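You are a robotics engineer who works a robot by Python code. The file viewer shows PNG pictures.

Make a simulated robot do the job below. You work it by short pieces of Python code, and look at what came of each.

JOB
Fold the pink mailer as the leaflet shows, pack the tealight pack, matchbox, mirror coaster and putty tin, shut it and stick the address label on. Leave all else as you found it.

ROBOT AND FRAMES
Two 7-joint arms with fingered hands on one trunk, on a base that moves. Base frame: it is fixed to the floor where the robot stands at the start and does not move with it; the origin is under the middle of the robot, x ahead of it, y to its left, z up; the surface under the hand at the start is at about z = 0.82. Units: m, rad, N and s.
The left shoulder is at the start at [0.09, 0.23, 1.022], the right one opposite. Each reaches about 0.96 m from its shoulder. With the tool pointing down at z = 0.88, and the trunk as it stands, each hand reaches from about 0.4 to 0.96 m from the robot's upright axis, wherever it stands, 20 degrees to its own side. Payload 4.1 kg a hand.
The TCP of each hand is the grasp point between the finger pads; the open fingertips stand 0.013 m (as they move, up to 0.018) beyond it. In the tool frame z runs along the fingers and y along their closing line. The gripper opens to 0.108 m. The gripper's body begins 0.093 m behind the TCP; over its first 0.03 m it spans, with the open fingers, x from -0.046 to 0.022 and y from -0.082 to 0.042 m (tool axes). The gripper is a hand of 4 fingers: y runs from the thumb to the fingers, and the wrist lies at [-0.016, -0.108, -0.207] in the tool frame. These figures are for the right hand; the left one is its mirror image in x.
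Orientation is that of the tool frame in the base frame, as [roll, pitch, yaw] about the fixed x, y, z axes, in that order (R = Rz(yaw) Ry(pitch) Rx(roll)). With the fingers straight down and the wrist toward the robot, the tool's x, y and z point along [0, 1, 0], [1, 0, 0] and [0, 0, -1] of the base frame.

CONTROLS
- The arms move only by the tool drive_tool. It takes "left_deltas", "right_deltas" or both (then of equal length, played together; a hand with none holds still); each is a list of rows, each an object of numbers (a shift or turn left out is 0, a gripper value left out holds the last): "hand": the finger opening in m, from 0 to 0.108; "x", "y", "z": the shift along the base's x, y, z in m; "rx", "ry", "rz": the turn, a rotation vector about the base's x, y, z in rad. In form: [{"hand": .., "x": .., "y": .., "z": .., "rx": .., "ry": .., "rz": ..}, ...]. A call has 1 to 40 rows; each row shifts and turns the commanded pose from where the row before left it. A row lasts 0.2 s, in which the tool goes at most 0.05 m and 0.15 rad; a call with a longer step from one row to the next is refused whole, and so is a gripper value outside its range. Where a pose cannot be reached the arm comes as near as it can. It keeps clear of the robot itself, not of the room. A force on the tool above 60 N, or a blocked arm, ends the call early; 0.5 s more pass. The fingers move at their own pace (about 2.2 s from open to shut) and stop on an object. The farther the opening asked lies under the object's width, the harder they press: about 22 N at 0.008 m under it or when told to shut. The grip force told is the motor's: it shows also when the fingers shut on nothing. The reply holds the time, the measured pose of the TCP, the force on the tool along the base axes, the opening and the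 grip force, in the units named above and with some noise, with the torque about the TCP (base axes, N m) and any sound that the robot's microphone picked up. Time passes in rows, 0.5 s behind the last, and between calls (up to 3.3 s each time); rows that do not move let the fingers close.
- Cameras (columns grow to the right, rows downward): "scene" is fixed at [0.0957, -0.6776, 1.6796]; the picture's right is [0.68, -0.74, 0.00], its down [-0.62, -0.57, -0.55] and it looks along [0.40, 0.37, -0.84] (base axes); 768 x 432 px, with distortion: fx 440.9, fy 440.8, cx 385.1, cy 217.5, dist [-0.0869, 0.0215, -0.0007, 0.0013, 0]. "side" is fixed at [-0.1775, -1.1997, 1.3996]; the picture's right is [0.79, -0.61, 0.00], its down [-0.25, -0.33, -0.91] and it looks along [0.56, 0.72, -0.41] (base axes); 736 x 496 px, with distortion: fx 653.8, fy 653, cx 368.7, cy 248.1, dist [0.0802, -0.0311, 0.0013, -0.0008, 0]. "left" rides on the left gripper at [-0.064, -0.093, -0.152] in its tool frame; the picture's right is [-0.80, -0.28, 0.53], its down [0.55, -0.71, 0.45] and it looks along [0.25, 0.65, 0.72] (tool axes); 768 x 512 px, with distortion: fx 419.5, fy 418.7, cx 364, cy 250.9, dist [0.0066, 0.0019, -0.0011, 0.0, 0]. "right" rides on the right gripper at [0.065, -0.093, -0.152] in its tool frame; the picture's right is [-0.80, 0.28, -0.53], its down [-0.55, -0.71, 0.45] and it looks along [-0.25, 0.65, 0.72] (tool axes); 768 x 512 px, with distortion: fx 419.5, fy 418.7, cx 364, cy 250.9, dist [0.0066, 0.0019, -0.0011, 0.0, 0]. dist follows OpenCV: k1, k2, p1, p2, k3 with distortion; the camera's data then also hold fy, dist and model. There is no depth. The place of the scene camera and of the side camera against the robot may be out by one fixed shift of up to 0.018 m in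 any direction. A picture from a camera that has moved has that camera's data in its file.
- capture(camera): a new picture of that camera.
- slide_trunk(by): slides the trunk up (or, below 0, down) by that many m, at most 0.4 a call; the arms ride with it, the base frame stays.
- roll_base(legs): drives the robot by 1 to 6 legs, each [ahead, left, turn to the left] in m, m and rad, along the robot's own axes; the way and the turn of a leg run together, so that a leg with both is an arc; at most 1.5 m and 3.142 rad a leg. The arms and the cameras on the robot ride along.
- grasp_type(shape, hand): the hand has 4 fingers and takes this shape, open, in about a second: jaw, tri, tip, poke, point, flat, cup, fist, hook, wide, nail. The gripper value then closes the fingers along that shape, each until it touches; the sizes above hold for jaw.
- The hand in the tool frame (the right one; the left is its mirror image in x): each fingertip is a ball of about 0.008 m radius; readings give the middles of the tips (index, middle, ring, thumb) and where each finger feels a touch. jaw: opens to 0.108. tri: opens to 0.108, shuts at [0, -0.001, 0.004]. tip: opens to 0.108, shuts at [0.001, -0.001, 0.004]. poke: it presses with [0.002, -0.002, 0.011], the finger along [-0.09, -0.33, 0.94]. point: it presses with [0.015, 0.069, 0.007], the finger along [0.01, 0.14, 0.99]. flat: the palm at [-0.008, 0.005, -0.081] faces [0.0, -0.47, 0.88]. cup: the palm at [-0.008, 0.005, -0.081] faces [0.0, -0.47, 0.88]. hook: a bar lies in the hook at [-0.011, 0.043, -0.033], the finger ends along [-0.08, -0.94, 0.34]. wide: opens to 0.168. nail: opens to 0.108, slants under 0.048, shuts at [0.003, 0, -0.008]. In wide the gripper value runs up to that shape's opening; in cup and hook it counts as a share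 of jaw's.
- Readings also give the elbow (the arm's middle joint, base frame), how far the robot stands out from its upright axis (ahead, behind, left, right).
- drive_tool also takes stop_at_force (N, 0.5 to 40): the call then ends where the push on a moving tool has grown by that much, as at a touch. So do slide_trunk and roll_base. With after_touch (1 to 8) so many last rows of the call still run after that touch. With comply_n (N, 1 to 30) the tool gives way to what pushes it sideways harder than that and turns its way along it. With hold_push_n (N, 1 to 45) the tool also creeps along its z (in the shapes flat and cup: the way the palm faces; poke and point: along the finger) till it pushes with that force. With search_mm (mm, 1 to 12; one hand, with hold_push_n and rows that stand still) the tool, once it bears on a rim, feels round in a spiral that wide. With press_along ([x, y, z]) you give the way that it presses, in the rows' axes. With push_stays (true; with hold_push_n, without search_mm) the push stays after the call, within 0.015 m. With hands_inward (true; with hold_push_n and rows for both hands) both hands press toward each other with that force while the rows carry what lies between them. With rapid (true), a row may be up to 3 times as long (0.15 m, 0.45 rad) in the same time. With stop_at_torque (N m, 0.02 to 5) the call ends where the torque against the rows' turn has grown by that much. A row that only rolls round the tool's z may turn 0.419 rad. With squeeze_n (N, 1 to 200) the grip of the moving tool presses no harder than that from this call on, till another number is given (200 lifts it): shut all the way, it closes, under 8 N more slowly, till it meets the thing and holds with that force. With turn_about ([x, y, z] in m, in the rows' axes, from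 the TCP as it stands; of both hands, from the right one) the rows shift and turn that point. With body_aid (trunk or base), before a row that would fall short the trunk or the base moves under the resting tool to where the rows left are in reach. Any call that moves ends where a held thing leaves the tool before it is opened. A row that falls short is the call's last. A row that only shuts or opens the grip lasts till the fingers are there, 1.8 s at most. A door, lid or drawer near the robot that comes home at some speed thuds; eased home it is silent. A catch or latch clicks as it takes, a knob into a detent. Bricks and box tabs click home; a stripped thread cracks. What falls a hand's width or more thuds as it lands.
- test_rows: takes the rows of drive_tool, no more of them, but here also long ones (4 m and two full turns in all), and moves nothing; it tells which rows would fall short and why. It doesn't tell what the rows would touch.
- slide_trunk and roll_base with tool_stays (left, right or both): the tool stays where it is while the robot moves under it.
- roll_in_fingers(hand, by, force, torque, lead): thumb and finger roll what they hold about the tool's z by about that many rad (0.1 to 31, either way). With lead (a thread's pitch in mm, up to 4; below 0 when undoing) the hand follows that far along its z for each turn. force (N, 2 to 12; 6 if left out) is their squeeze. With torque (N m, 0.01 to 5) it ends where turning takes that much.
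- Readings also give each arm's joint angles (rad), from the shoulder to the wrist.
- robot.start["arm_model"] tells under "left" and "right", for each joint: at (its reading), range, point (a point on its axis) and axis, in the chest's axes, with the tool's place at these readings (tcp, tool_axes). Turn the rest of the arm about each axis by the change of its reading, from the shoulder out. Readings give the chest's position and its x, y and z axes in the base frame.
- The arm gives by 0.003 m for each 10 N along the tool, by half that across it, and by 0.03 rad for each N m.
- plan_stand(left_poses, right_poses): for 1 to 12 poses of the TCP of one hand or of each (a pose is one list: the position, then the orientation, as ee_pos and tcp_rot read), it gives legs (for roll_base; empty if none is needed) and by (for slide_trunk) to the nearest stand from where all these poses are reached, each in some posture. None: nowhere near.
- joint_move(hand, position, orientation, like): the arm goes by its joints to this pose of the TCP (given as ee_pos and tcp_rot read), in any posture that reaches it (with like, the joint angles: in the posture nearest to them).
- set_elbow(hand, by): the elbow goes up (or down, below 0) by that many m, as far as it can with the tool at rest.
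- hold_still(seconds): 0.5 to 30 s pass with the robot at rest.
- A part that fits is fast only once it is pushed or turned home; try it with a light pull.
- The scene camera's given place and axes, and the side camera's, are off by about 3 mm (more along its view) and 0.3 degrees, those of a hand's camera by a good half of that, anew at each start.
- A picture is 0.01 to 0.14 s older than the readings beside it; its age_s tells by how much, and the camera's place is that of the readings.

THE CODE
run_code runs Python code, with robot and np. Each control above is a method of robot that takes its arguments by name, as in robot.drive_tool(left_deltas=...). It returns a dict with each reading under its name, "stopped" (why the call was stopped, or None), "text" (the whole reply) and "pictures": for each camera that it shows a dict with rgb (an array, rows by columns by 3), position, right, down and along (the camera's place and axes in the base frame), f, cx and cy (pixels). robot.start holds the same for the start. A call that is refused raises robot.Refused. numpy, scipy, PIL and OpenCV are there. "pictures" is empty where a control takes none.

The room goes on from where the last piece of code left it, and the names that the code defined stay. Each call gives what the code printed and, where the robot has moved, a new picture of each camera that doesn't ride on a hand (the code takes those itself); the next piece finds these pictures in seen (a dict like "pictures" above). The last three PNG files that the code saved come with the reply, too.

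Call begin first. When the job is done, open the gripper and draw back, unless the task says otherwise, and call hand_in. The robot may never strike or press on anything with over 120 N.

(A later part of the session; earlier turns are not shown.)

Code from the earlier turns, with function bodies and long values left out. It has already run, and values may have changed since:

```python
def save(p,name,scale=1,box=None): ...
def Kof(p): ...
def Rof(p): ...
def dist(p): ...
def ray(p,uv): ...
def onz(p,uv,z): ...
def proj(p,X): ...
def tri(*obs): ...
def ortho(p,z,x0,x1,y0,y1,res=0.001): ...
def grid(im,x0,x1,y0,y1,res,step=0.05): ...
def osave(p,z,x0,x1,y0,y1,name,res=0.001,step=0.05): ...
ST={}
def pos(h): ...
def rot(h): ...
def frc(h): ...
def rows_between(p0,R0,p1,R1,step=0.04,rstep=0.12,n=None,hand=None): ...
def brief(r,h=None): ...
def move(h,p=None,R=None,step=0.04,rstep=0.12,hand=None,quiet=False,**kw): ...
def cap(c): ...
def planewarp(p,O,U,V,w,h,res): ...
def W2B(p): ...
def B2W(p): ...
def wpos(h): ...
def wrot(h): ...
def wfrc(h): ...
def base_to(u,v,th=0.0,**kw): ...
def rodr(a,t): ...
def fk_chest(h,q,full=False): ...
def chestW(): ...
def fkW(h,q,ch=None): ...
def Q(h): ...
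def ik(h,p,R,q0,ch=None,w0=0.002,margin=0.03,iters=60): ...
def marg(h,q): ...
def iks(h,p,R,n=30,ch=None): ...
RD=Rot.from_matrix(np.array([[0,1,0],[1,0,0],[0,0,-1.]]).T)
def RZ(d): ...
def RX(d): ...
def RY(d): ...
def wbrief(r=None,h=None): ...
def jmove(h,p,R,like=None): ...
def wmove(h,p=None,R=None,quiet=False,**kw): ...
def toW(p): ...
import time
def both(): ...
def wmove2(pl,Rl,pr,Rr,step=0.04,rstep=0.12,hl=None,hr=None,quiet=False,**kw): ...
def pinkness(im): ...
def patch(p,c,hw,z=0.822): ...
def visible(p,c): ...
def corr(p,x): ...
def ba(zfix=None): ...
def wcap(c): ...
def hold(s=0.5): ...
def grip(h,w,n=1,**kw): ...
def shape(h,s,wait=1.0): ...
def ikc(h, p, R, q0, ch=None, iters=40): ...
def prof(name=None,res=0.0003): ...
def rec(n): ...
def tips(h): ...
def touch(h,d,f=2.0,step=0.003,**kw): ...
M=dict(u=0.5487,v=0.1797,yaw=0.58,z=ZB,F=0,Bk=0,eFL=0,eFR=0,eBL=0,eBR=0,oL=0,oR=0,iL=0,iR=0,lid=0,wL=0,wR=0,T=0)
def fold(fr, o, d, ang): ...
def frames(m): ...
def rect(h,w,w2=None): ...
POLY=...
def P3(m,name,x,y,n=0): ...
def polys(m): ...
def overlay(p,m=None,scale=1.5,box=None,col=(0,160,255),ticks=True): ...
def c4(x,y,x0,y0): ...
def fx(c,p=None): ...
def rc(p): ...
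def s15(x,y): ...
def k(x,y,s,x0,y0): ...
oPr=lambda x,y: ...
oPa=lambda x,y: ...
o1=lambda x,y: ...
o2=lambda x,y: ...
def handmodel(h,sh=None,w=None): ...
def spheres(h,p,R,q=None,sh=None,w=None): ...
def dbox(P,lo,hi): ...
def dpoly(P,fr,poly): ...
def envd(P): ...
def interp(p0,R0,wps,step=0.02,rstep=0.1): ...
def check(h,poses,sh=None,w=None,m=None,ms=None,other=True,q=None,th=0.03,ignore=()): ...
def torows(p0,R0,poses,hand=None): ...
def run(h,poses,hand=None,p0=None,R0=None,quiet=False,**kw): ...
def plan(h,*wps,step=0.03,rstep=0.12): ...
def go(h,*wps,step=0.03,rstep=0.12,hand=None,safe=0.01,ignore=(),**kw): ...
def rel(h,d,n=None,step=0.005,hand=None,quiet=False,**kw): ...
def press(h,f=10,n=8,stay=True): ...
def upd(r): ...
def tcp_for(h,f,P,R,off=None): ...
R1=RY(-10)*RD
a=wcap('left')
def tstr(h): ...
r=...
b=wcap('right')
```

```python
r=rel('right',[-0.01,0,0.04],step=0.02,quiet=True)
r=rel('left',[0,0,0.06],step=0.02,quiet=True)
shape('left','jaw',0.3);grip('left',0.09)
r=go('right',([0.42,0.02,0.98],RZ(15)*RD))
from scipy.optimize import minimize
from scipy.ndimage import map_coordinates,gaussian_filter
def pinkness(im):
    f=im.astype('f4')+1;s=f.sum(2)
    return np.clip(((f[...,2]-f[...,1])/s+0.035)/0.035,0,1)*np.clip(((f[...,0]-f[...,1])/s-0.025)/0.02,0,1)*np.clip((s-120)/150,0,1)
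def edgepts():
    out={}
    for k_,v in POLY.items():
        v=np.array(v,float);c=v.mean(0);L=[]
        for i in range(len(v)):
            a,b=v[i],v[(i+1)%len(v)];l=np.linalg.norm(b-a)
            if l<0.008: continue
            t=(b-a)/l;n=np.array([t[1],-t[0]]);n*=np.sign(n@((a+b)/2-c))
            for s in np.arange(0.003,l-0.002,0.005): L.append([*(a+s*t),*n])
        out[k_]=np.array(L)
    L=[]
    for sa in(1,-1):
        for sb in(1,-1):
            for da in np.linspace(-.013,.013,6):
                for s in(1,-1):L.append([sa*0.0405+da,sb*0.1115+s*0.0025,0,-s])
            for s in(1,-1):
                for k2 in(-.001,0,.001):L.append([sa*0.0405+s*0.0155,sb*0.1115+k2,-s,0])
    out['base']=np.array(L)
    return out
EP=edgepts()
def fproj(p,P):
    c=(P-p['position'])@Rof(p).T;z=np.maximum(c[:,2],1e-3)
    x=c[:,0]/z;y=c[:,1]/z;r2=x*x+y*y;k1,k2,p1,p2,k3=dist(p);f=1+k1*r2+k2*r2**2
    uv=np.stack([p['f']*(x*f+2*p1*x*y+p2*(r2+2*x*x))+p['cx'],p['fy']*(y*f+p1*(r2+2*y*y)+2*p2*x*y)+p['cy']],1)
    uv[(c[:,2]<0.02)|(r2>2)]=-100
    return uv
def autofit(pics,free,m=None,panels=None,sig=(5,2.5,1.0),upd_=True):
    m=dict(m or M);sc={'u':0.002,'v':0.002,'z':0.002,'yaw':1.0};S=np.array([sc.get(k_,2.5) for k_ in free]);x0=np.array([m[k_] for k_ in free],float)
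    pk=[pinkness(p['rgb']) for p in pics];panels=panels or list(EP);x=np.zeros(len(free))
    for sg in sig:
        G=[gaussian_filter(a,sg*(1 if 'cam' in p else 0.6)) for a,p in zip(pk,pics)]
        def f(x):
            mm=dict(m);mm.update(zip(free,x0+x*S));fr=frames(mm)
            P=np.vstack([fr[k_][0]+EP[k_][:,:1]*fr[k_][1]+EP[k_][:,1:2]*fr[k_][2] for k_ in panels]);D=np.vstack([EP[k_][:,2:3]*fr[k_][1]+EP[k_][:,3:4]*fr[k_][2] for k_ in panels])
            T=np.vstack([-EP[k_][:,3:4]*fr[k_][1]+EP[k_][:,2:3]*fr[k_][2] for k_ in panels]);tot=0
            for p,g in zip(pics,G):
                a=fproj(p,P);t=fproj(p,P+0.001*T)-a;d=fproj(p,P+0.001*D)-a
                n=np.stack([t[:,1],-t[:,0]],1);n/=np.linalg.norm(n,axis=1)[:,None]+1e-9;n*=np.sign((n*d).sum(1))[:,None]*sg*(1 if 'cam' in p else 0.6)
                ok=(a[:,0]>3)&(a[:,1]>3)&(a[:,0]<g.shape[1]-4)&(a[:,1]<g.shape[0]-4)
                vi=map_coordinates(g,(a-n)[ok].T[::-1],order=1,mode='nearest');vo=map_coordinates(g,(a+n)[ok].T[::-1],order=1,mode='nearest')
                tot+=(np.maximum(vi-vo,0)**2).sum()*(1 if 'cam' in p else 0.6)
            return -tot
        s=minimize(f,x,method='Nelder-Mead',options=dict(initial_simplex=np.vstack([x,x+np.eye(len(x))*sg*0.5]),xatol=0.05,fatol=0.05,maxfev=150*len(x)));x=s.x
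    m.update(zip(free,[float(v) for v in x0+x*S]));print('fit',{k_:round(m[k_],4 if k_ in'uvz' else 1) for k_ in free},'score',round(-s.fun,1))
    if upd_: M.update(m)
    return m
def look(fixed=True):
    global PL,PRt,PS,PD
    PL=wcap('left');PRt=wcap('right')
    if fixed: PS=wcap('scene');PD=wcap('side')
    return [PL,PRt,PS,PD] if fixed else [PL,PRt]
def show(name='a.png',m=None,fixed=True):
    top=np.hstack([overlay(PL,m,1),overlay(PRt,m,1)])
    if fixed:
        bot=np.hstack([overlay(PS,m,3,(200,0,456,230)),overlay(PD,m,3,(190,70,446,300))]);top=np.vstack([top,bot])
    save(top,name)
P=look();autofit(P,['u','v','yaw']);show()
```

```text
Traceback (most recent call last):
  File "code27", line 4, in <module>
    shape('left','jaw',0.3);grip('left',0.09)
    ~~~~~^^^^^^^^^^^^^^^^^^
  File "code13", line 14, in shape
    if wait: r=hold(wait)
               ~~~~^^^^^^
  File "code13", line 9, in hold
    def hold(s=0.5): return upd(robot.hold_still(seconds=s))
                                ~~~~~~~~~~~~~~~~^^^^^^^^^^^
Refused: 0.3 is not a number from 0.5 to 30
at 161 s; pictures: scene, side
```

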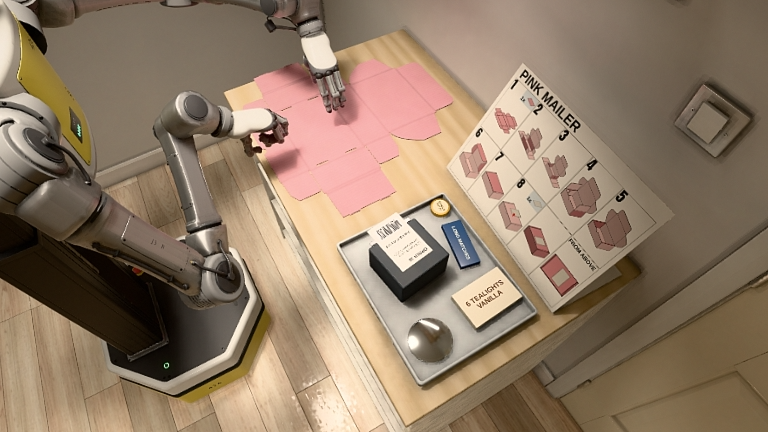

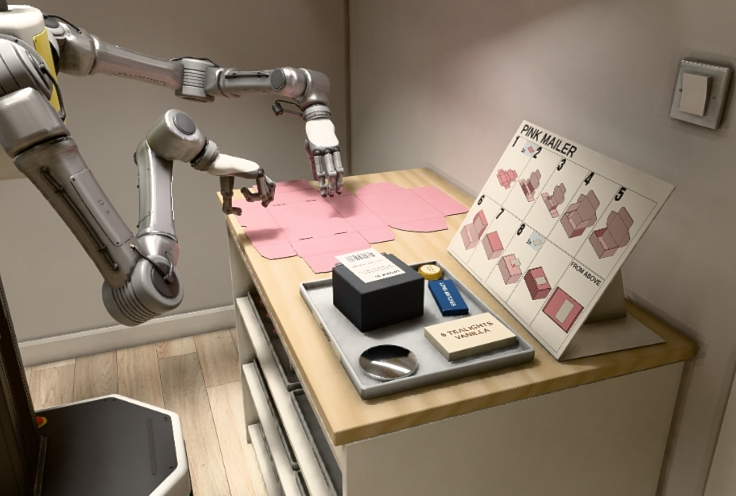

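```python
def hold(s=0.5): return upd(robot.hold_still(seconds=max(0.5,s)))
grip('left',0.09)
r=go('right',([0.43,0.05,0.95],RZ(15)*RD))
from scipy.optimize import minimize
from scipy.ndimage import map_coordinates,gaussian_filter
def pinkness(im):
    f=im.astype('f4')+1;s=f.sum(2)
    return np.clip(((f[...,2]-f[...,1])/s+0.035)/0.035,0,1)*np.clip(((f[...,0]-f[...,1])/s-0.025)/0.02,0,1)*np.clip((s-120)/150,0,1)
def edgepts():
    out={}
    for k_,v in POLY.items():
        v=np.array(v,float);c=v.mean(0);L=[]
        for i in range(len(v)):
            a,b=v[i],v[(i+1)%len(v)];l=np.linalg.norm(b-a)
            if l<0.008: continue
            t=(b-a)/l;n=np.array([t[1],-t[0]]);n*=np.sign(n@((a+b)/2-c))
            for s in np.arange(0.003,l-0.002,0.005): L.append([*(a+s*t),*n])
        out[k_]=np.array(L)
    L=[]
    for sa in(1,-1):
        for sb in(1,-1):
            for da in np.linspace(-.013,.013,6):
                for s in(1,-1):L.append([sa*0.0405+da,sb*0.1115+s*0.0025,0,-s])
            for s in(1,-1):
                for k2 in(-.001,0,.001):L.append([sa*0.0405+s*0.0155,sb*0.1115+k2,-s,0])
    out['base']=np.array(L)
    return out
EP=edgepts()
def fproj(p,P):
    c=(P-p['position'])@Rof(p).T;z=np.maximum(c[:,2],1e-3)
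    x=c[:,0]/z;y=c[:,1]/z;r2=x*x+y*y;k1,k2,p1,p2,k3=dist(p);f=1+k1*r2+k2*r2**2
    uv=np.stack([p['f']*(x*f+2*p1*x*y+p2*(r2+2*x*x))+p['cx'],p['fy']*(y*f+p1*(r2+2*y*y)+2*p2*x*y)+p['cy']],1)
    uv[(c[:,2]<0.02)|(r2>2)]=-100
    return uv
def autofit(pics,free,m=None,panels=None,sig=(5,2.5,1.0),upd_=True):
    m=dict(m or M);sc={'u':0.002,'v':0.002,'z':0.002,'yaw':1.0};S=np.array([sc.get(k_,2.5) for k_ in free]);x0=np.array([m[k_] for k_ in free],float)
    pk=[pinkness(p['rgb']) for p in pics];panels=panels or list(EP);x=np.zeros(len(free))
    for sg in sig:
        G=[gaussian_filter(a,sg*(1 if 'cam' in p else 0.6)) for a,p in zip(pk,pics)]
        def f(x):
            mm=dict(m);mm.update(zip(free,x0+x*S));fr=frames(mm)
            P=np.vstack([fr[k_][0]+EP[k_][:,:1]*fr[k_][1]+EP[k_][:,1:2]*fr[k_][2] for k_ in panels]);D=np.vstack([EP[k_][:,2:3]*fr[k_][1]+EP[k_][:,3:4]*fr[k_][2] for k_ in panels])
            T=np.vstack([-EP[k_][:,3:4]*fr[k_][1]+EP[k_][:,2:3]*fr[k_][2] for k_ in panels]);tot=0
            for p,g in zip(pics,G):
                a=fproj(p,P);t=fproj(p,P+0.001*T)-a;d=fproj(p,P+0.001*D)-a
                n=np.stack([t[:,1],-t[:,0]],1);n/=np.linalg.norm(n,axis=1)[:,None]+1e-9;n*=np.sign((n*d).sum(1))[:,None]*sg*(1 if 'cam' in p else 0.6)
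                ok=(a[:,0]>3)&(a[:,1]>3)&(a[:,0]<g.shape[1]-4)&(a[:,1]<g.shape[0]-4)
                vi=map_coordinates(g,(a-n)[ok].T[::-1],order=1,mode='nearest');vo=map_coordinates(g,(a+n)[ok].T[::-1],order=1,mode='nearest')
                tot+=(np.maximum(vi-vo,0)**2).sum()*(1 if 'cam' in p else 0.6)
            return -tot
        s=minimize(f,x,method='Nelder-Mead',options=dict(initial_simplex=np.vstack([x,x+np.eye(len(x))*sg*0.5]),xatol=0.05,fatol=0.05,maxfev=150*len(x)));x=s.x
    m.update(zip(free,[float(v) for v in x0+x*S]));print('fit',{k_:round(m[k_],4 if k_ in'uvz' else 1) for k_ in free},'score',round(-s.fun,1))
    if upd_: M.update(m)
    return m
def look(fixed=True):
    global PL,PRt,PS,PD
    PL=wcap('left');PRt=wcap('right')
    if fixed: PS=wcap('scene');PD=wcap('side')
    return [PL,PRt,PS,PD] if fixed else [PL,PRt]
def show(name='a.png',m=None,fixed=True):
    top=np.hstack([overlay(PL,m,1),overlay(PRt,m,1)])
    if fixed:
        bot=np.hstack([overlay(PS,m,3,(200,10,456,220)),overlay(PD,m,3,(190,80,446,290))]);top=np.vstack([top,bot])
    save(top,name)
P=look();t0=time.time();autofit(P,['u','v','yaw']);print(time.time()-t0);show()
```

```text
IK FAIL at 3 [0.43 0.05 0.95] 0.008 [ 0.42  0.44 -0.43  2.51  0.41 -2.01  0.65]
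  chk right n 4 jm 0.00 
R p [0.4275 0.0697 0.9323] y [0.98 0.21 0.04] z [ 0.04  0.01 -1.  ] F [-1.   0.4  0.6] w 0.044 gf 0.0 q [ 0.36  0.33 -0.51  2.52  0.18 -2.01  0.62]
  >> right hand out of reach, approached as far as the arm can: row 4 (row 4: joint 4, 6 at its end (1 is at the shoulder); short by 0.026 m and 0.07 rad)
fit {'u': 0.5506, 'v': 0.1815, 'yaw': 1.6} score 137.7
0.6623919010162354
at 164 s; pictures: scene, side, a.png
```

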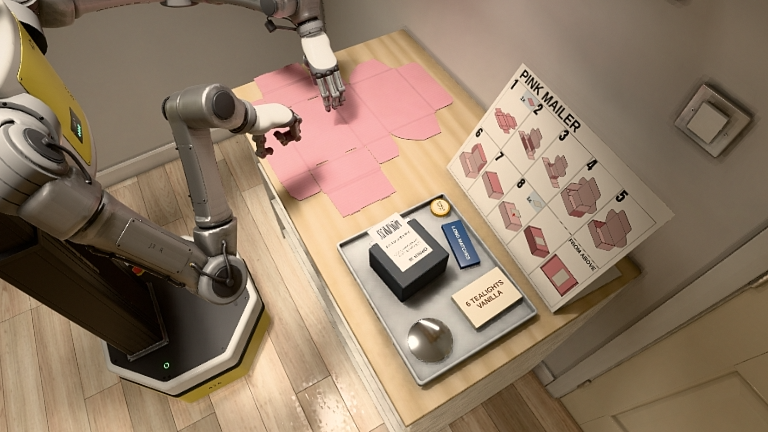

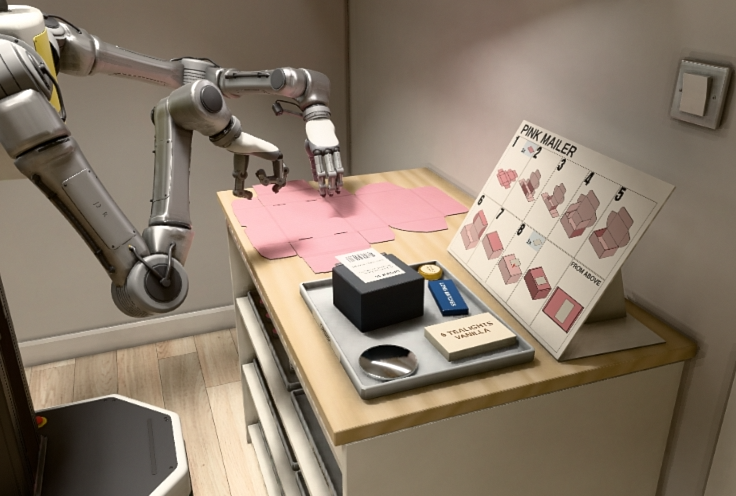

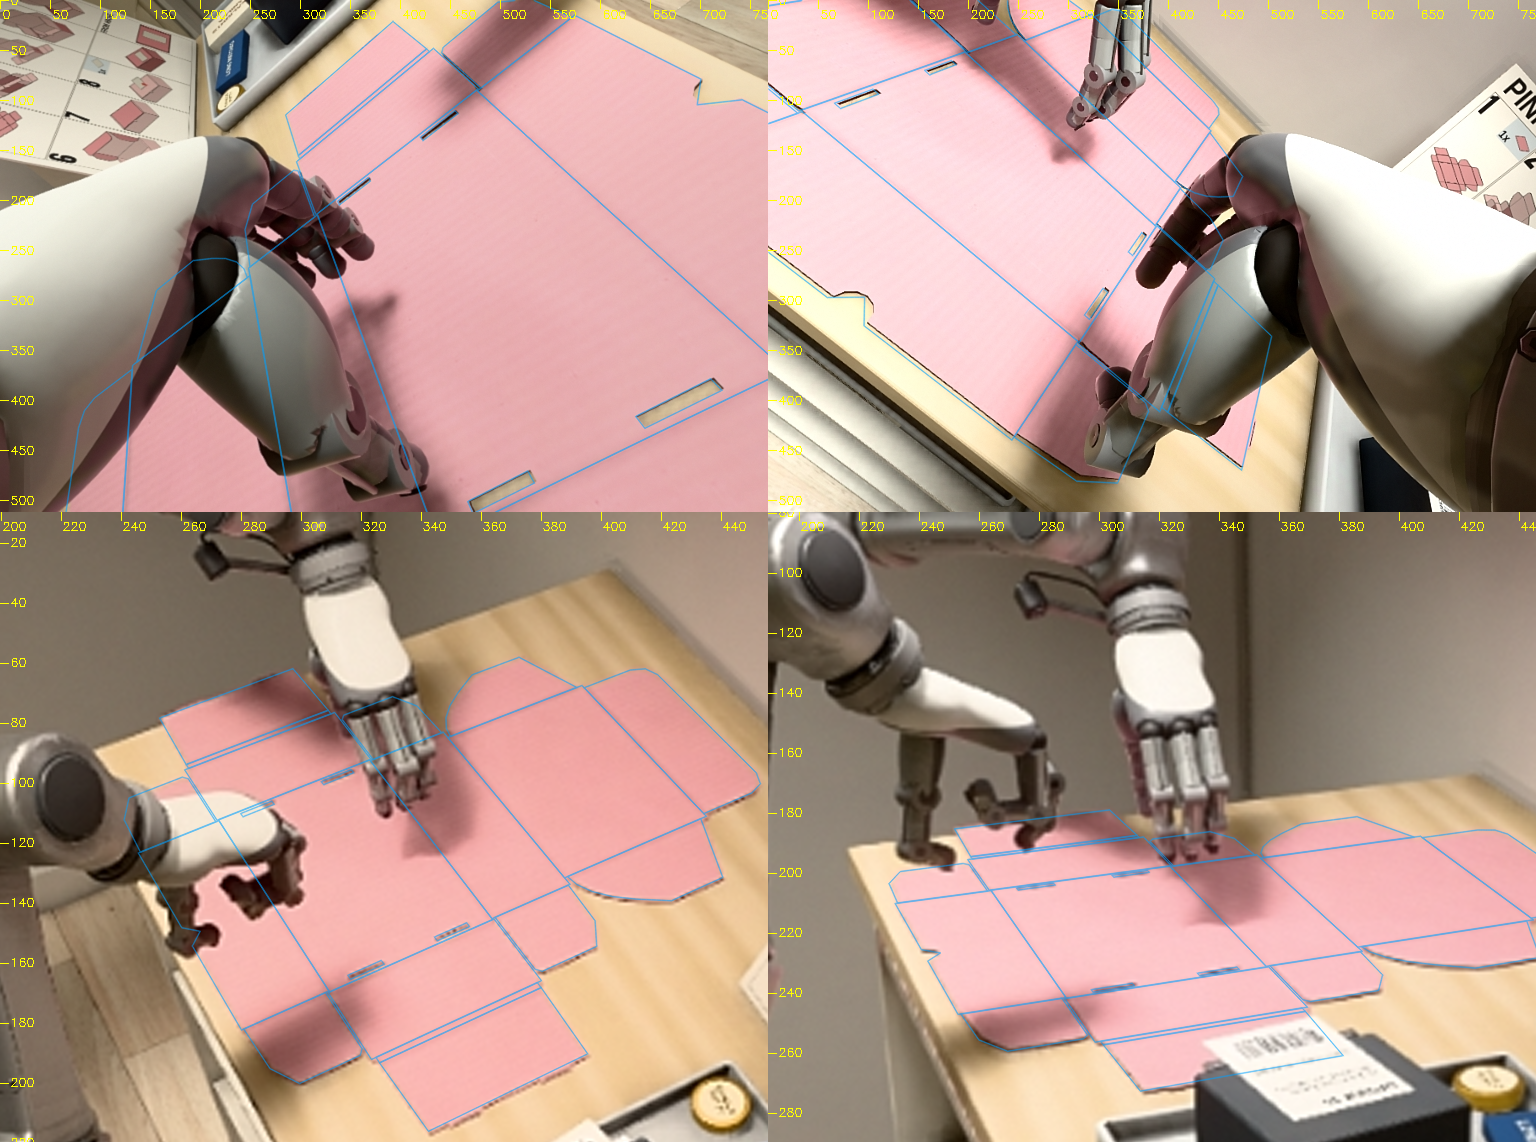

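```python
def check(h,poses,sh=None,w=None,m=None,ms=None,other=True,q=None,th=0.03,ignore=(),quiet=False):
    q=Q(h) if q is None else q;best={};o='left' if h=='right' else 'right'
    if other is True: Po,ro,No=spheres(o,wpos(o),wrot(o),Q(o))
    elif other: Po,ro,No=other
    mm=9;fail=False
    for i,(p,R) in enumerate(poses):
        q,e=ikc(h,p,R,q,iters=2)
        if e>2e-3: print('  IK FAIL at',i,p.round(3),round(e,3),q.round(2));fail=True;break
        mm=min(mm,marg(h,q))
        P,r,N=spheres(h,p,R,q,sh,w);D={k_:v-r for k_,v in envd(P).items()}
        if other: D['other']=(np.linalg.norm(P[:,None]-Po[None],axis=2)-ro[None]).min(1)-r
        mi=ms[i] if ms else (m or M);fr=frames(mi)
        for k_ in POLY:
            if k_ not in ignore: D[k_]=dpoly(P,fr[k_],POLY[k_])-r
        for k_,v in D.items():
            j=int(np.argmin(v))
            if v[j]<best.get(k_,(9,))[0]:best[k_]=(v[j],N[j],i)
    if not quiet: print('  chk',h,'n',len(poses),'jm %.2f'%mm,' '.join('%s:%d(%s@%d)'%(k_,round(v[0]*1e3),v[1],v[2]) for k_,v in sorted(best.items(),key=lambda t:t[1][0]) if v[0]<th or (k_ in('leaflet','wall','other','disp') and v[0]<0.06)))
    best['IK']=(-1 if fail else 1,'',0)
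    return q,best
def go(h,*wps,step=0.03,rstep=0.12,hand=None,safe=0.01,free=0.003,ignore=(),**kw):
    ps=plan(h,*wps,step=step,rstep=rstep);q,b=check(h,ps,w=hand,ignore=ignore)
    bad=[k_ for k_ in b if b[k_][0]<(safe if k_ in('leaflet','wall','disp','other','IK') else free)]
    if bad: raise Exception('too close '+str(bad))
    return run(h,ps,hand=hand,**kw)
def wbrief(r=None,h=None):
    for hh in ([h] if h else ['left','right']):
        R=wrot(hh).as_matrix()
        print(hh[0].upper(),'p',wpos(hh).round(4),'y',R[:,1].round(2),'z',R[:,2].round(2),'F',wfrc(hh).round(1),'w',ST[hh+'_grip_width'],'q',Q(hh).round(2),'touch',[i for i,t in enumerate(ST.get(hh+'_touch') or []) if t is not None])
    if r is not None:
        if r.get('stopped'): print('STOPPED',r['stopped'][:110])
        for l in r['text'].split('\n'):
            if any(k_ in l.lower() for k_ in('sound','short','click','heard','thud','micro')): print('  >>',l)
r=go('right',([0.36,0.10,0.88],RY(-35)*RD))
r=go('left',([0.59,0.19,0.85],RZ(-90+1.6)*RD))
r=touch('left',[0,0,-0.025],step=0.002);r=press('left',8,n=5,stay=False);print(tips('left'))
ps=plan('left',(wpos('left')+[-0.058,0,0],RZ(-1.6)*wrot('left')),step=0.004)
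r=run('left',ps,hold_push_n=8,press_along=[0,0,-1]);print(tips('left'))
M['u']-=0.058;M['yaw']=0
P=look();autofit(P,['u','v','yaw']);show()
```

```text
IK FAIL at 1 [0.405 0.08  0.915] 0.007 [ 0.02 -0.37 -0.35  2.48 -0.43 -1.68 -0.17]
  chk right n 6 jm 0.03 
Traceback (most recent call last):
  File "code29", line 35, in <module>
    r=go('right',([0.36,0.10,0.88],RY(-35)*RD))
  File "code29", line 25, in go
    if bad: raise Exception('too close '+str(bad))
            ^^^^^^^^^^^^^^^^^^^^^^^^^^^^^^^^^^^^^^
Exception: too close ['IK']
at 164 s; pictures: none, as the robot has not moved
```

```python
r=base_to(-0.15,0.20)
wbrief(r)
ps=plan('right',([0.30,0.14,0.86],RY(-55)*RD))
t=robot.test_rows(right_deltas=torows(wpos('right'),wrot('right'),ps));print(t)
ps=plan('right',([0.30,0.14,1.5],RY(-55)*RD))
t=robot.test_rows(right_deltas=torows(wpos('right'),wrot('right'),ps));print(t)
```

```text
base [-0.1481  0.2006  0.    ] 0.0009704751541929624 None
L p [0.5062 0.2174 0.8847] y [-0. -1. -0.] z [ 0.  0. -1.] F [ 0.2 -0.3  0.3] w 0.0895 q [ 1.09  0.6  -0.98  1.59  1.54 -1.14 -0.55] touch []
R p [0.3363 0.0554 0.9312] y [0.98 0.2  0.04] z [ 0.04  0.01 -1.  ] F [ 0.1  0.3 -0.5] w 0.044 q [ 0.37  0.33 -0.51  2.52  0.18 -2.02  0.62] touch []
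{'stopped': None, 'text': 'every row is in reach\nright fingertips at the last pose, as now bent (base frame): [[0.338, 0.04, 0.89], [0.284, 0.047, 0.886], [0.269, 0.034, 0.889], [0.305, 0.05, 0.842]]', 'every row is in reach': '', 'right fingertips at the last pose, as now bent (base frame)': [[0.338, 0.04, 0.89], [0.284, 0.047, 0.886], [0.269, 0.034, 0.889], [0.305, 0.05, 0.842]], 'pictures': {}}
{'stopped': None, 'text': 'right hand would fall short: row 1, 2, 3, 4, 5, 6, 7, 8, 9, 10, 11, 12, 13, 14, 15, 16, 17, 18, 19, 20 (row 1: joint 4, 6 at its end (1 is at the shoulder); short by 0.029 m and 0.052 rad; another posture of the arm reaches the last pose; with body_aid the robot looks for a place from which the rows are in reach)\nright fingertips at the last pose, as now bent (base frame): [[0.339, 0.04, 1.529], [0.285, 0.047, 1.526], [0.27, 0.034, 1.528], [0.305, 0.05, 1.481]]', 'right hand would fall short': 'row 1, 2, 3, 4, 5, 6, 7, 8, 9, 10, 11, 12, 13, 14, 15, 16, 17, 18, 19, 20 (row 1: joint 4, 6 at its end (1 is at the shoulder); short by 0.029 m and 0.052 rad; another posture of the arm reaches the last pose; with body_aid the robot looks for a place from which the rows are in reach)', 'right fingertips at the last pose, as now bent (base frame)': [[0.339, 0.04, 1.529], [0.285, 0.047, 1.526], [0.27, 0.034, 1.528], [0.305, 0.05, 1.481]], 'pictures': {}}
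at 166 s; pictures: scene, side
```

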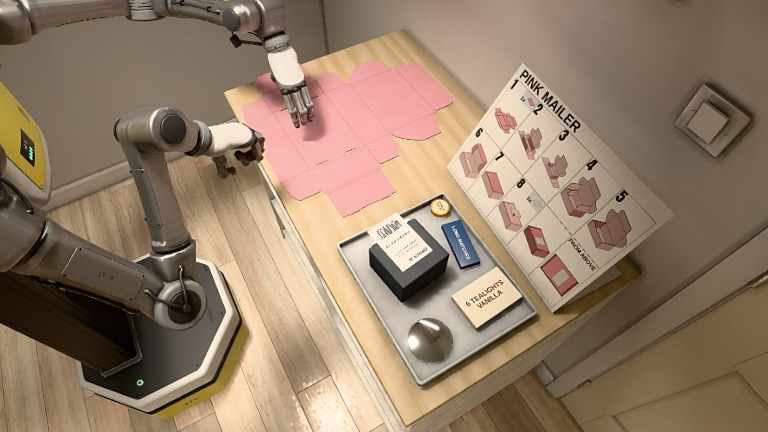

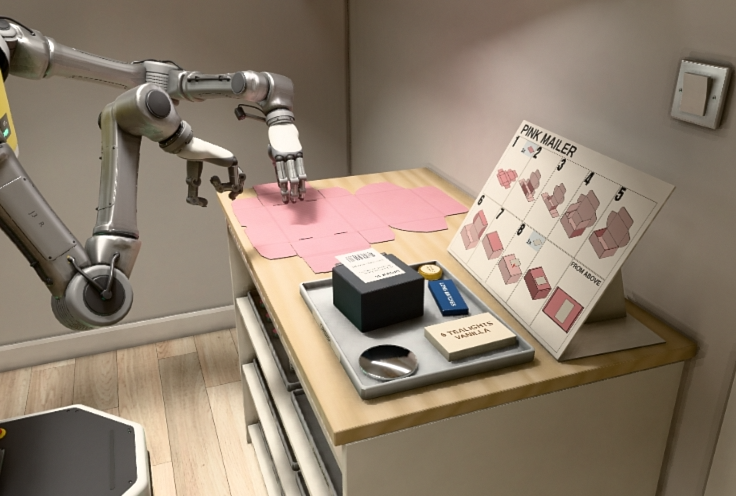

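```python
def reach(h,poses,p0=None,R0=None):
    rows=torows(wpos(h) if p0 is None else p0,wrot(h) if R0 is None else R0,poses)
    if len(rows)>40:
        idx=np.unique(np.linspace(0,len(poses)-1,40).round().astype(int));rows=torows(wpos(h),wrot(h),[poses[i] for i in idx])
    t=robot.test_rows(**{h+'_deltas':rows})['text']
    ok=t.startswith('every row')
    if not ok: print('  REACH:',t.split('\n')[0][:400])
    return ok
def check(h,poses,sh=None,w=None,m=None,ms=None,other=True,q=None,th=0.03,ignore=(),quiet=False):
    q=Q(h) if q is None else q;best={};o='left' if h=='right' else 'right'
    if other is True: Po,ro,No=spheres(o,wpos(o),wrot(o),Q(o))
    elif other: Po,ro,No=other
    mm=9;fail=[]
    for i,(p,R) in enumerate(poses):
        q,e=ik(h,p,R,q,margin=0.0)
        if e>4e-3: fail.append(i)
        mm=min(mm,marg(h,q))
        P,r,N=spheres(h,p,R,q,sh,w);D={k_:v-r for k_,v in envd(P).items()}
        if other: D['other']=(np.linalg.norm(P[:,None]-Po[None],axis=2)-ro[None]).min(1)-r
        mi=ms[i] if ms else (m or M);fr=frames(mi)
        for k_ in POLY:
            if k_ not in ignore: D[k_]=dpoly(P,fr[k_],POLY[k_])-r
        for k_,v in D.items():
            j=int(np.argmin(v))
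            if v[j]<best.get(k_,(9,))[0]:best[k_]=(v[j],N[j],i)
    if not quiet: print('  chk',h,'n',len(poses),'jm %.2f'%mm,('IKFAIL%s'%fail if fail else ''),' '.join('%s:%d(%s@%d)'%(k_,round(v[0]*1e3),v[1],v[2]) for k_,v in sorted(best.items(),key=lambda t:t[1][0]) if v[0]<th or (k_ in('leaflet','wall','other','disp') and v[0]<0.06)))
    return q,best
def go(h,*wps,step=0.03,rstep=0.12,hand=None,safe=0.01,free=0.003,ignore=(),**kw):
    ps=plan(h,*wps,step=step,rstep=rstep);q,b=check(h,ps,w=hand,ignore=ignore)
    bad=[k_ for k_ in b if b[k_][0]<(safe if k_ in('leaflet','wall','disp','other') else free)]
    if not reach(h,ps): bad.append('reach')
    if bad: raise Exception('refused '+str(bad))
    return run(h,ps,hand=hand,**kw)
r=go('right',([0.27,0.14,0.86],RY(-55)*RD))
shape('right','point',0.5)
r=go('left',([0.59,0.19,0.85],RZ(-90+1.6)*RD))
r=touch('left',[0,0,-0.025],step=0.002);r=press('left',8,n=5,stay=False);print(tips('left'))
ps=plan('left',(wpos('left')+[-0.058,0,0],RZ(-1.6)*wrot('left')),step=0.004)
r=run('left',ps,hold_push_n=8,press_along=[0,0,-1]);print(tips('left'))
M['u']-=0.058;M['yaw']=0
P=look();autofit(P,['u','v','yaw']);show()
```

```text
chk right n 8 jm 0.00  
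R p [0.2679 0.1429 0.8618] y [ 0.57 -0.    0.82] z [ 0.82 -0.   -0.57] F [ 0.5 -0.2  0.1] w 0.0441 q [-0.35  0.26 -0.86  2.07 -1.63 -0.79  1.5 ] touch []
  chk left n 4 jm 0.74  base:15(idxTIP@3) table:17(idxTIP@3) Bk:20(ringTIP@3)
L p [0.5898 0.1892 0.8491] y [ 0.03 -1.   -0.01] z [-0.    0.01 -1.  ] F [ 0.7 -0.1 -0.9] w 0.0895 q [ 1.2   0.35 -0.96  1.01  1.61 -1.16 -0.85] touch []
L p [0.5899 0.1896 0.8357] y [ 0.02 -1.    0.01] z [ 0.   -0.01 -1.  ] F [0.5 1.6 7.4] w 0.0889 q [ 1.18  0.33 -0.95  0.98  1.6  -1.14 -0.89] touch [1]
[[0.5822 0.1374 0.8308]
 [0.601  0.1382 0.8322]
 [0.6179 0.1374 0.8358]
 [0.5948 0.2425 0.8328]]
L p [0.5333 0.1895 0.8355] y [ 0.01 -1.    0.01] z [ 0.01 -0.01 -1.  ] F [2.7 0.7 9.5] w 0.0896 q [ 1.08  0.46 -0.98  1.35  1.51 -1.11 -0.68] touch [1]
[[0.5249 0.1375 0.8307]
 [0.544  0.1377 0.8317]
 [0.5605 0.137  0.8358]
 [0.539  0.2423 0.8325]]
fit {'u': 0.5515, 'v': 0.1818, 'yaw': 1.5} score 162.0
at 179 s; pictures: scene, side, a.png
```

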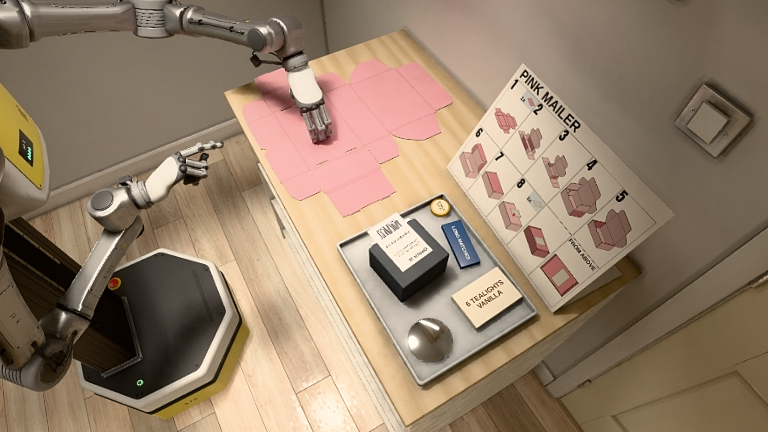

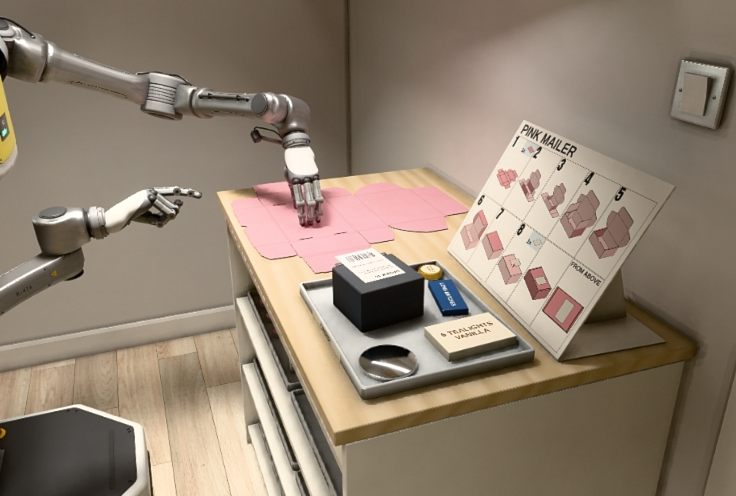

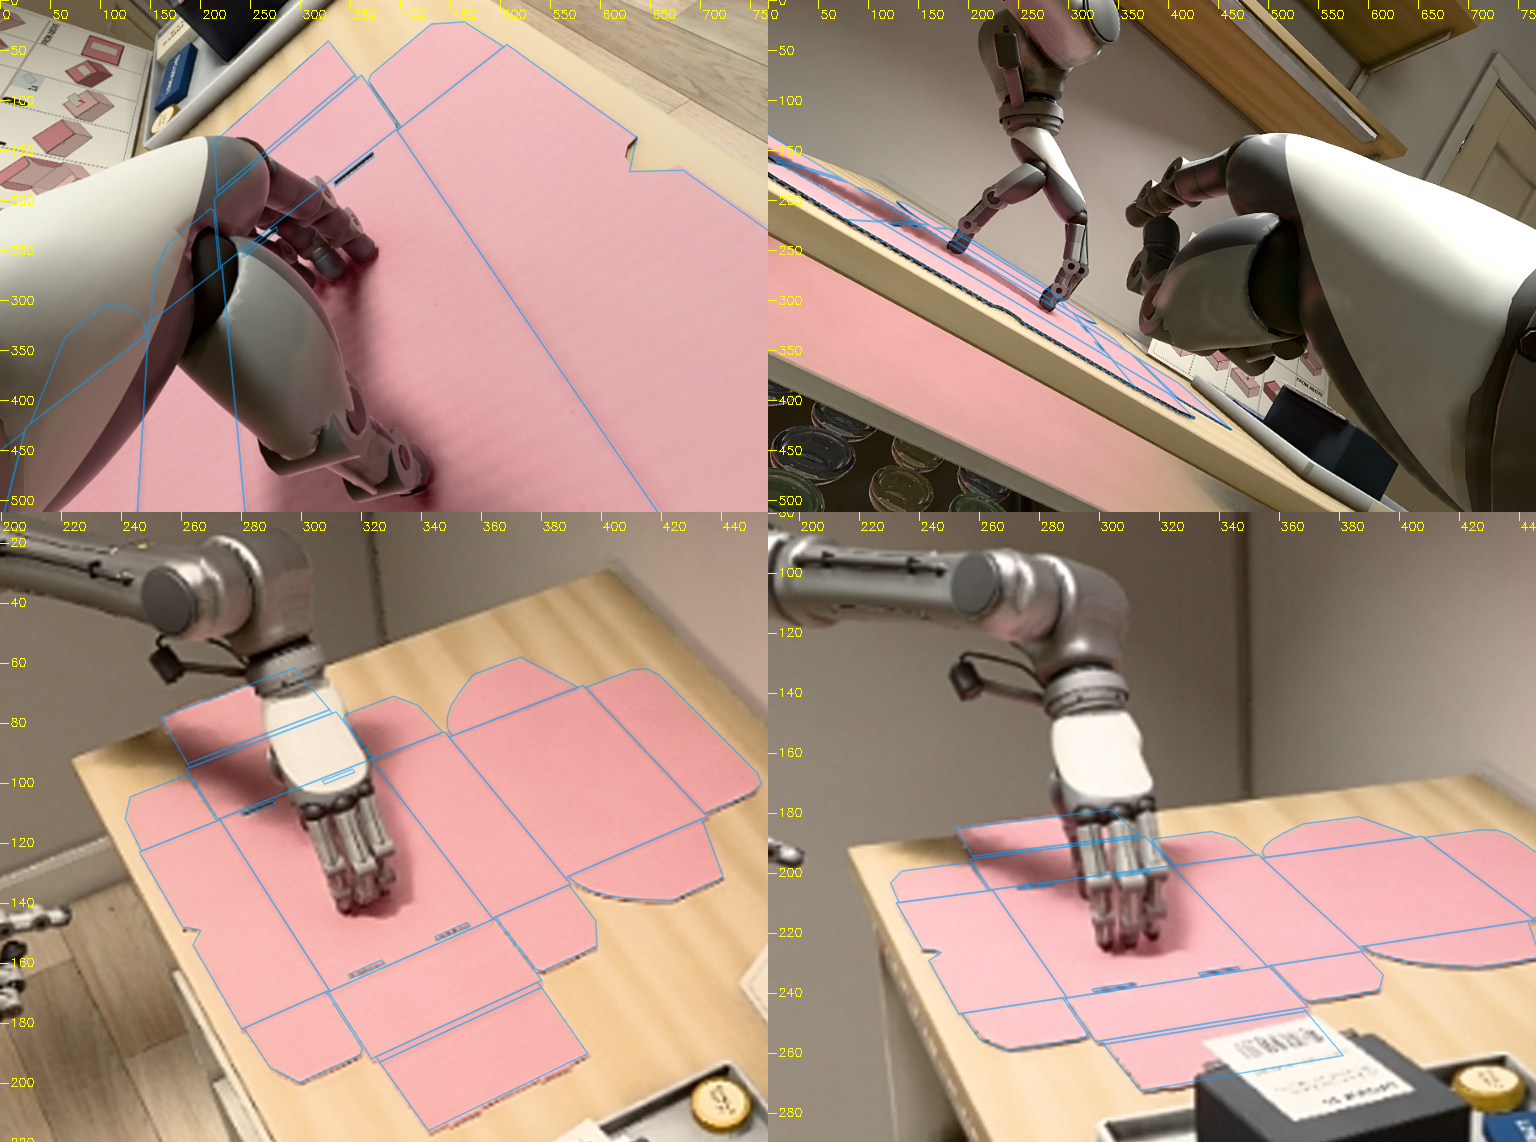

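```python
print(ST['left_touch'],ST['left_fingertips'])
r=rel('left',[0,0,0.03],step=0.02,quiet=True)
shape('left','tip',0.5);grip('left',0.108);hold(0.5);print(ST['left_fingertips'])
r=go('left',([0.595,0.19,0.85],RZ(-90+1.6)*RD))
r=touch('left',[0,0,-0.025],step=0.002);r=press('left',8,n=8,stay=False);print(tips('left'),ST['left_touch'],ST['left_fingertips'])
ps=plan('left',(wpos('left')+[-0.015,0,0],None),step=0.003)
r=run('left',ps,hold_push_n=8,press_along=[0,0,-1]);print(tips('left'),ST['left_touch'])
P=look();autofit(P,['u','v','yaw'])
```

```text
[None, [0.0104, 0.0537, 0.014], None, None] [[-0.009, 0.0519, 0.0053], [0.0101, 0.0519, 0.0044], [0.0267, 0.0528, 0.0004], [0.0062, -0.0528, 0.0025]]
[[-0.0001, 0.061, 0.0025], [0.0096, -0.0039, -0.0509], [0.0273, -0.0071, -0.0599], [0.0071, -0.0607, 0.0017]]
  chk left n 3 jm 0.71  base:16(idxTIP@2) table:18(idxTIP@2) Bk:28(thumbTIP@2)
L p [0.5949 0.1895 0.8494] y [ 0.02 -1.    0.01] z [ 0.   -0.01 -1.  ] F [-1.1  0.1  0.4] w 0.1052 q [ 1.2   0.33 -0.92  0.98  1.59 -1.18 -0.88] touch []
L p [0.5949 0.1892 0.8321] y [ 0.02 -1.    0.  ] z [ 0.01 -0.   -1.  ] F [0.4 2.  8. ] w 0.102 q [ 1.18  0.3  -0.92  0.93  1.58 -1.16 -0.92] touch [0, 3]
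[[0.5962 0.1269 0.8289]
 [0.604  0.1933 0.8831]
 [0.6215 0.197  0.8922]
 [0.5999 0.249  0.8311]] [[-0.0006, 0.0618, 0.0084], None, None, [0.0055, -0.0647, 0.008]] [[-0.0003, 0.0623, 0.0032], [0.0096, -0.0039, -0.0509], [0.0273, -0.0071, -0.0599], [0.0064, -0.0597, 0.001]]
L p [0.5805 0.1889 0.8326] y [ 0.02 -1.    0.  ] z [ 0.01 -0.   -1.  ] F [ 2.9 -0.3  8.2] w 0.0993 q [ 1.15  0.35 -0.93  1.06  1.55 -1.15 -0.84] touch [0, 3]
[[0.581  0.1303 0.829 ]
 [0.5894 0.1931 0.8836]
 [0.607  0.1967 0.8928]
 [0.5859 0.2473 0.8294]] [[0.0003, 0.0592, 0.0089], None, None, [0.0036, -0.0643, 0.0088]]
fit {'u': 0.5495, 'v': 0.179, 'yaw': 1.4} score 163.6
at 190 s; pictures: scene, side
```

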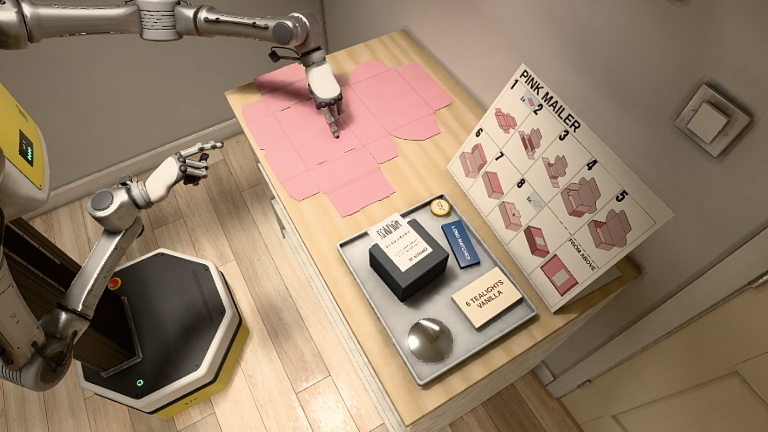

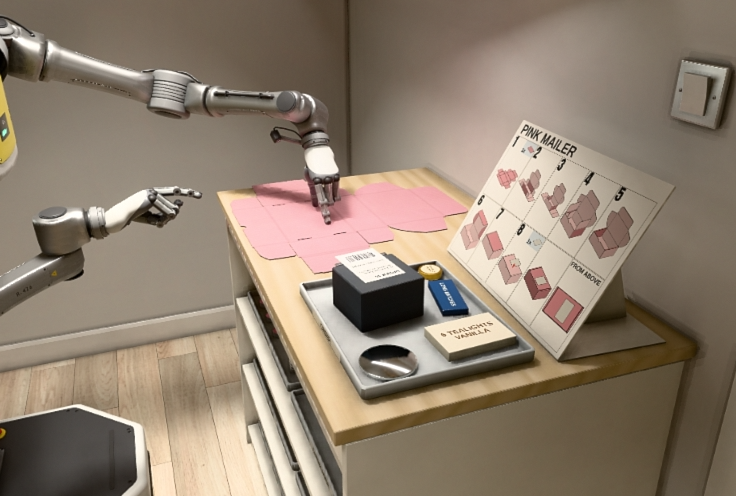

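```python
r=rel('left',[0,0,0.05],step=0.02,quiet=True)
shape('left','flat',1.2);print(ST['left_fingertips'])
R1=RZ(-90+1.4)*RY(-3)*RD
r=go('left',(tcp_for('left',1,[0.59,0.16,0.848],R1),R1))
r=touch('left',[0,0,-0.025],step=0.002);r=press('left',8,n=8,stay=False);print(tips('left'),ST['left_touch'],ST['left_fingertips'])
ps=plan('left',(wpos('left')+[-0.015,0,0],None),step=0.003)
r=run('left',ps,hold_push_n=8,press_along=[0,0,-1]);print(tips('left'),ST['left_touch'])
P=look();autofit(P,['u','v','yaw'])
```

```text
[[-0.0119, 0.0979, -0.02], [0.0125, 0.1142, -0.0206], [0.0351, 0.1022, -0.0225], [-0.0137, 0.0536, -0.031]]
  chk left n 4 jm 0.81  base:17(midTIP@3) table:20(midTIP@3) Bk:25(ringTIP@3)
L p [0.575  0.2717 0.822 ] y [ 0.02 -1.    0.06] z [ 0.   -0.06 -1.  ] F [-0.9  0.  -0.6] w 0.0 q [ 1.04  0.49 -0.84  1.15  1.61 -1.19 -0.94] touch []
L p [0.5753 0.2722 0.7965] y [ 0.02 -1.    0.07] z [ 0.   -0.07 -1.  ] F [-0.3  1.   7.4] w 0.1035 q [ 1.03  0.46 -0.85  1.08  1.63 -1.16 -1.02] touch [1, 3]
[[0.5645 0.1702 0.8302]
 [0.5904 0.1583 0.8269]
 [0.6126 0.169  0.8305]
 [0.5612 0.2187 0.8317]] [None, [0.011, 0.115, -0.0168], None, [-0.019, 0.0561, -0.0206]] [[-0.0132, 0.1039, -0.0261], [0.0124, 0.1161, -0.0219], [0.0348, 0.1062, -0.0262], [-0.0153, 0.0555, -0.0312]]
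L p [0.563  0.2721 0.7992] y [ 0.04 -1.    0.08] z [ 0.   -0.08 -1.  ] F [2.6 0.4 7.7] w 0.0 q [ 0.99  0.5  -0.86  1.19  1.6  -1.14 -0.95] touch [1, 3]
[[0.554  0.1701 0.8326]
 [0.58   0.1591 0.8295]
 [0.6015 0.1695 0.8333]
 [0.551  0.2211 0.833 ]] [None, [0.0111, 0.1137, -0.0164], None, [-0.0193, 0.0548, -0.0204]]
fit {'u': 0.5479, 'v': 0.1792, 'yaw': 1.6} score 166.6
at 203 s; pictures: scene, side
```

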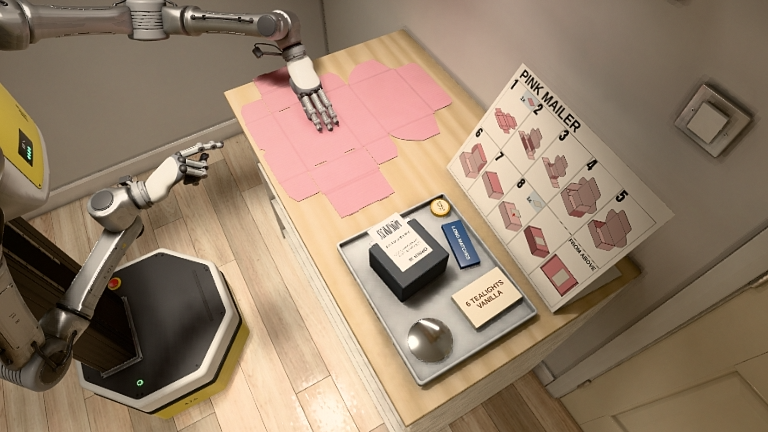

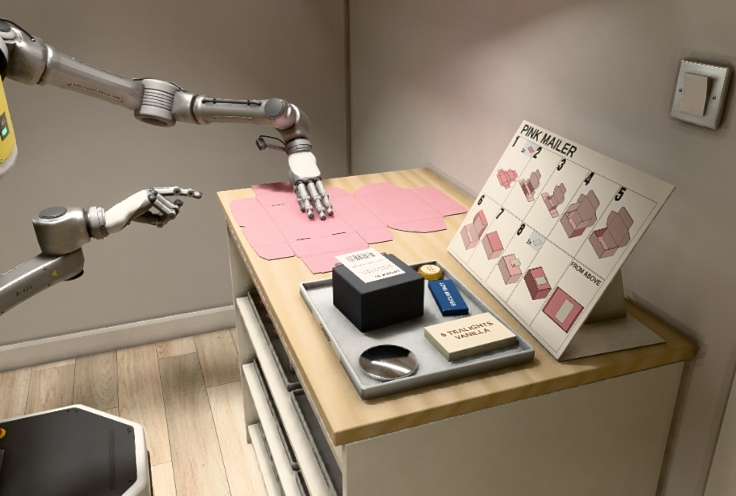

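```python
r=rel('left',[0,0,0.025],step=0.02,quiet=True)
R1=RZ(-90+1.4)*RY(10)*RD
r=go('left',(tcp_for('left',1,[0.59,0.18,0.845],R1),R1))
r=touch('left',[0,0,-0.025],step=0.002);r=press('left',5,n=8,stay=False);print(tips('left'),ST['left_touch'],ST['left_fingertips'])
ps=plan('left',(wpos('left')+[-0.015,0,0],None),step=0.003)
r=run('left',ps,hold_push_n=5,press_along=[0,0,-1]);print(tips('left'),ST['left_touch'])
P=look();autofit(P,['u','v','yaw'])
```

```text
chk left n 2 jm 0.72  base:15(midTIP@0) table:18(midTIP@0) Bk:23(ringTIP@1)
L p [0.5798 0.2942 0.8456] y [ 0.03 -0.98 -0.17] z [-0.    0.17 -0.98] F [-0.  -0.2 -0.9] w 0.0 q [ 1.13  0.51 -0.95  1.18  1.5  -1.29 -0.8 ] touch []
L p [0.5775 0.2946 0.8247] y [ 0.03 -0.99 -0.16] z [-0.    0.16 -0.99] F [-0.1 -0.3  5.8] w 0.0 q [ 1.11  0.49 -0.95  1.15  1.5  -1.26 -0.84] touch [1]
[[0.5674 0.1878 0.8337]
 [0.592  0.1777 0.8276]
 [0.6149 0.1865 0.834 ]
 [0.5649 0.2372 0.8459]] [None, [0.0115, 0.1153, -0.0161], None, None] [[-0.0127, 0.1038, -0.0256], [0.0116, 0.1153, -0.0212], [0.0348, 0.1062, -0.0262], [-0.0139, 0.053, -0.0299]]
L p [0.5638 0.2939 0.8242] y [ 0.04 -0.99 -0.15] z [ 0.    0.16 -0.99] F [2.8 0.7 5.7] w 0.0 q [ 1.08  0.52 -0.95  1.25  1.48 -1.25 -0.77] touch [1]
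[[0.5549 0.187  0.8333]
 [0.5796 0.1778 0.8269]
 [0.6025 0.1862 0.8338]
 [0.5519 0.2364 0.8454]] [None, [0.012, 0.1143, -0.0169], None, None]
fit {'u': 0.5441, 'v': 0.1805, 'yaw': 1.6} score 171.1
at 211 s; pictures: scene, side
```

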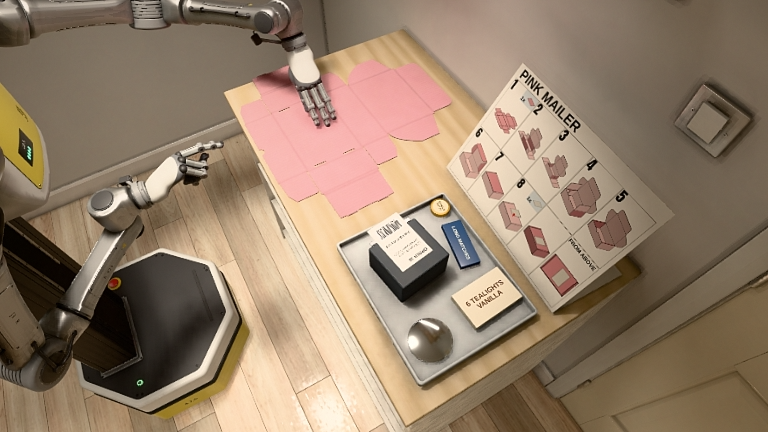

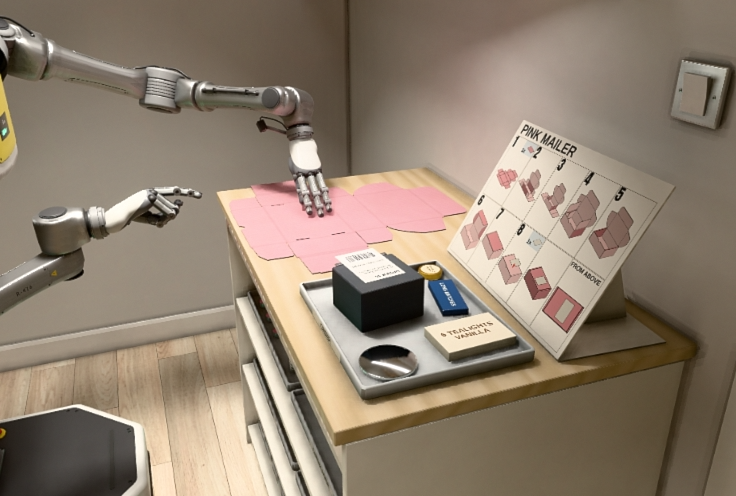

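```python
r=rel('left',[0,0,0.06],step=0.02,quiet=True)
shape('left','poke',0.5)
r=go('right',([0.33,0.05,0.93],RZ(15)*RY(-40)*RD),([0.52,-0.03,0.93],RZ(25)*RD))
shape('right','poke',1.5)
def BP(a,b,z=0,m=None):
    m=m or M;y=np.radians(m['yaw']);return np.array([m['u']+a*np.cos(y)-b*np.sin(y),m['v']+a*np.sin(y)+b*np.cos(y),m['z']+z])
r=go('left',(BP(0.088,0.232,0.06),RZ(-30)*RD),(BP(0.088,0.232,0.025),None))
r=go('right',(BP(0.088,-0.232,0.06),RZ(30)*RD),(BP(0.088,-0.232,0.025),None))
for h in('left','right'):
    r=touch(h,[0,0,-0.022],step=0.002,f=1.5);wbrief(r,h);print(tips(h)[0],ST[h+'_touch'])
P=look();show()
```

```text
chk right n 12 jm 0.02  
R p [ 0.5195 -0.0311  0.9297] y [ 0.91  0.42 -0.  ] z [-0.  0. -1.] F [-0.9  0.3 -0.1] w 0.0 q [ 0.73  0.95 -0.68  1.98  0.9  -1.24  0.56] touch []
  chk left n 11 jm 0.72  table:17(idxTIP@10) iL:18(idxTIP@10) sL:30(idxTIP@10)
L p [0.6272 0.4167 0.8498] y [ 0.86 -0.5   0.  ] z [ 0.  0. -1.] F [ 0.2 -0.4  0.9] w 0.0 q [ 0.89  0.73 -0.83  1.45  0.97 -1.    0.24] touch []
  chk right n 7 jm 0.64  table:17(idxTIP@6) iR:18(idxTIP@6) sR:30(idxTIP@6)
R p [ 0.6374 -0.0508  0.8466] y [0.87 0.5  0.01] z [ 0.01  0.   -1.  ] F [-0.2 -0.3  0. ] w 0.0 q [ 0.86  0.75 -0.75  1.4   1.02 -1.    0.12] touch []
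L p [0.6256 0.4154 0.8332] y [ 0.86 -0.5   0.  ] z [ 0.  0. -1.] F [ 0.6  0.1 -0.3] w 0.0 q [ 0.87  0.71 -0.84  1.43  0.96 -0.97  0.23] touch [0]
STOPPED stopped in row 11 (left hand): the force on the tool changed by as much as was asked; the commanded pose now l
[0.625  0.4138 0.8298] [[-0.0053, 0.0039, 0.0122], None, None, None]
R p [ 0.6361 -0.0495  0.8311] y [0.87 0.5  0.01] z [ 0.01  0.   -1.  ] F [-0.1 -0.8  0.5] w 0.0 q [ 0.84  0.74 -0.76  1.37  1.01 -0.97  0.11] touch [0]
STOPPED stopped in row 9 (right hand): the force on the tool changed by as much as was asked; the commanded pose now l
[ 0.6331 -0.048   0.8293] [[0.0062, 0.002, 0.0104], None, None, None]
at 229 s; pictures: scene, side, a.png
```

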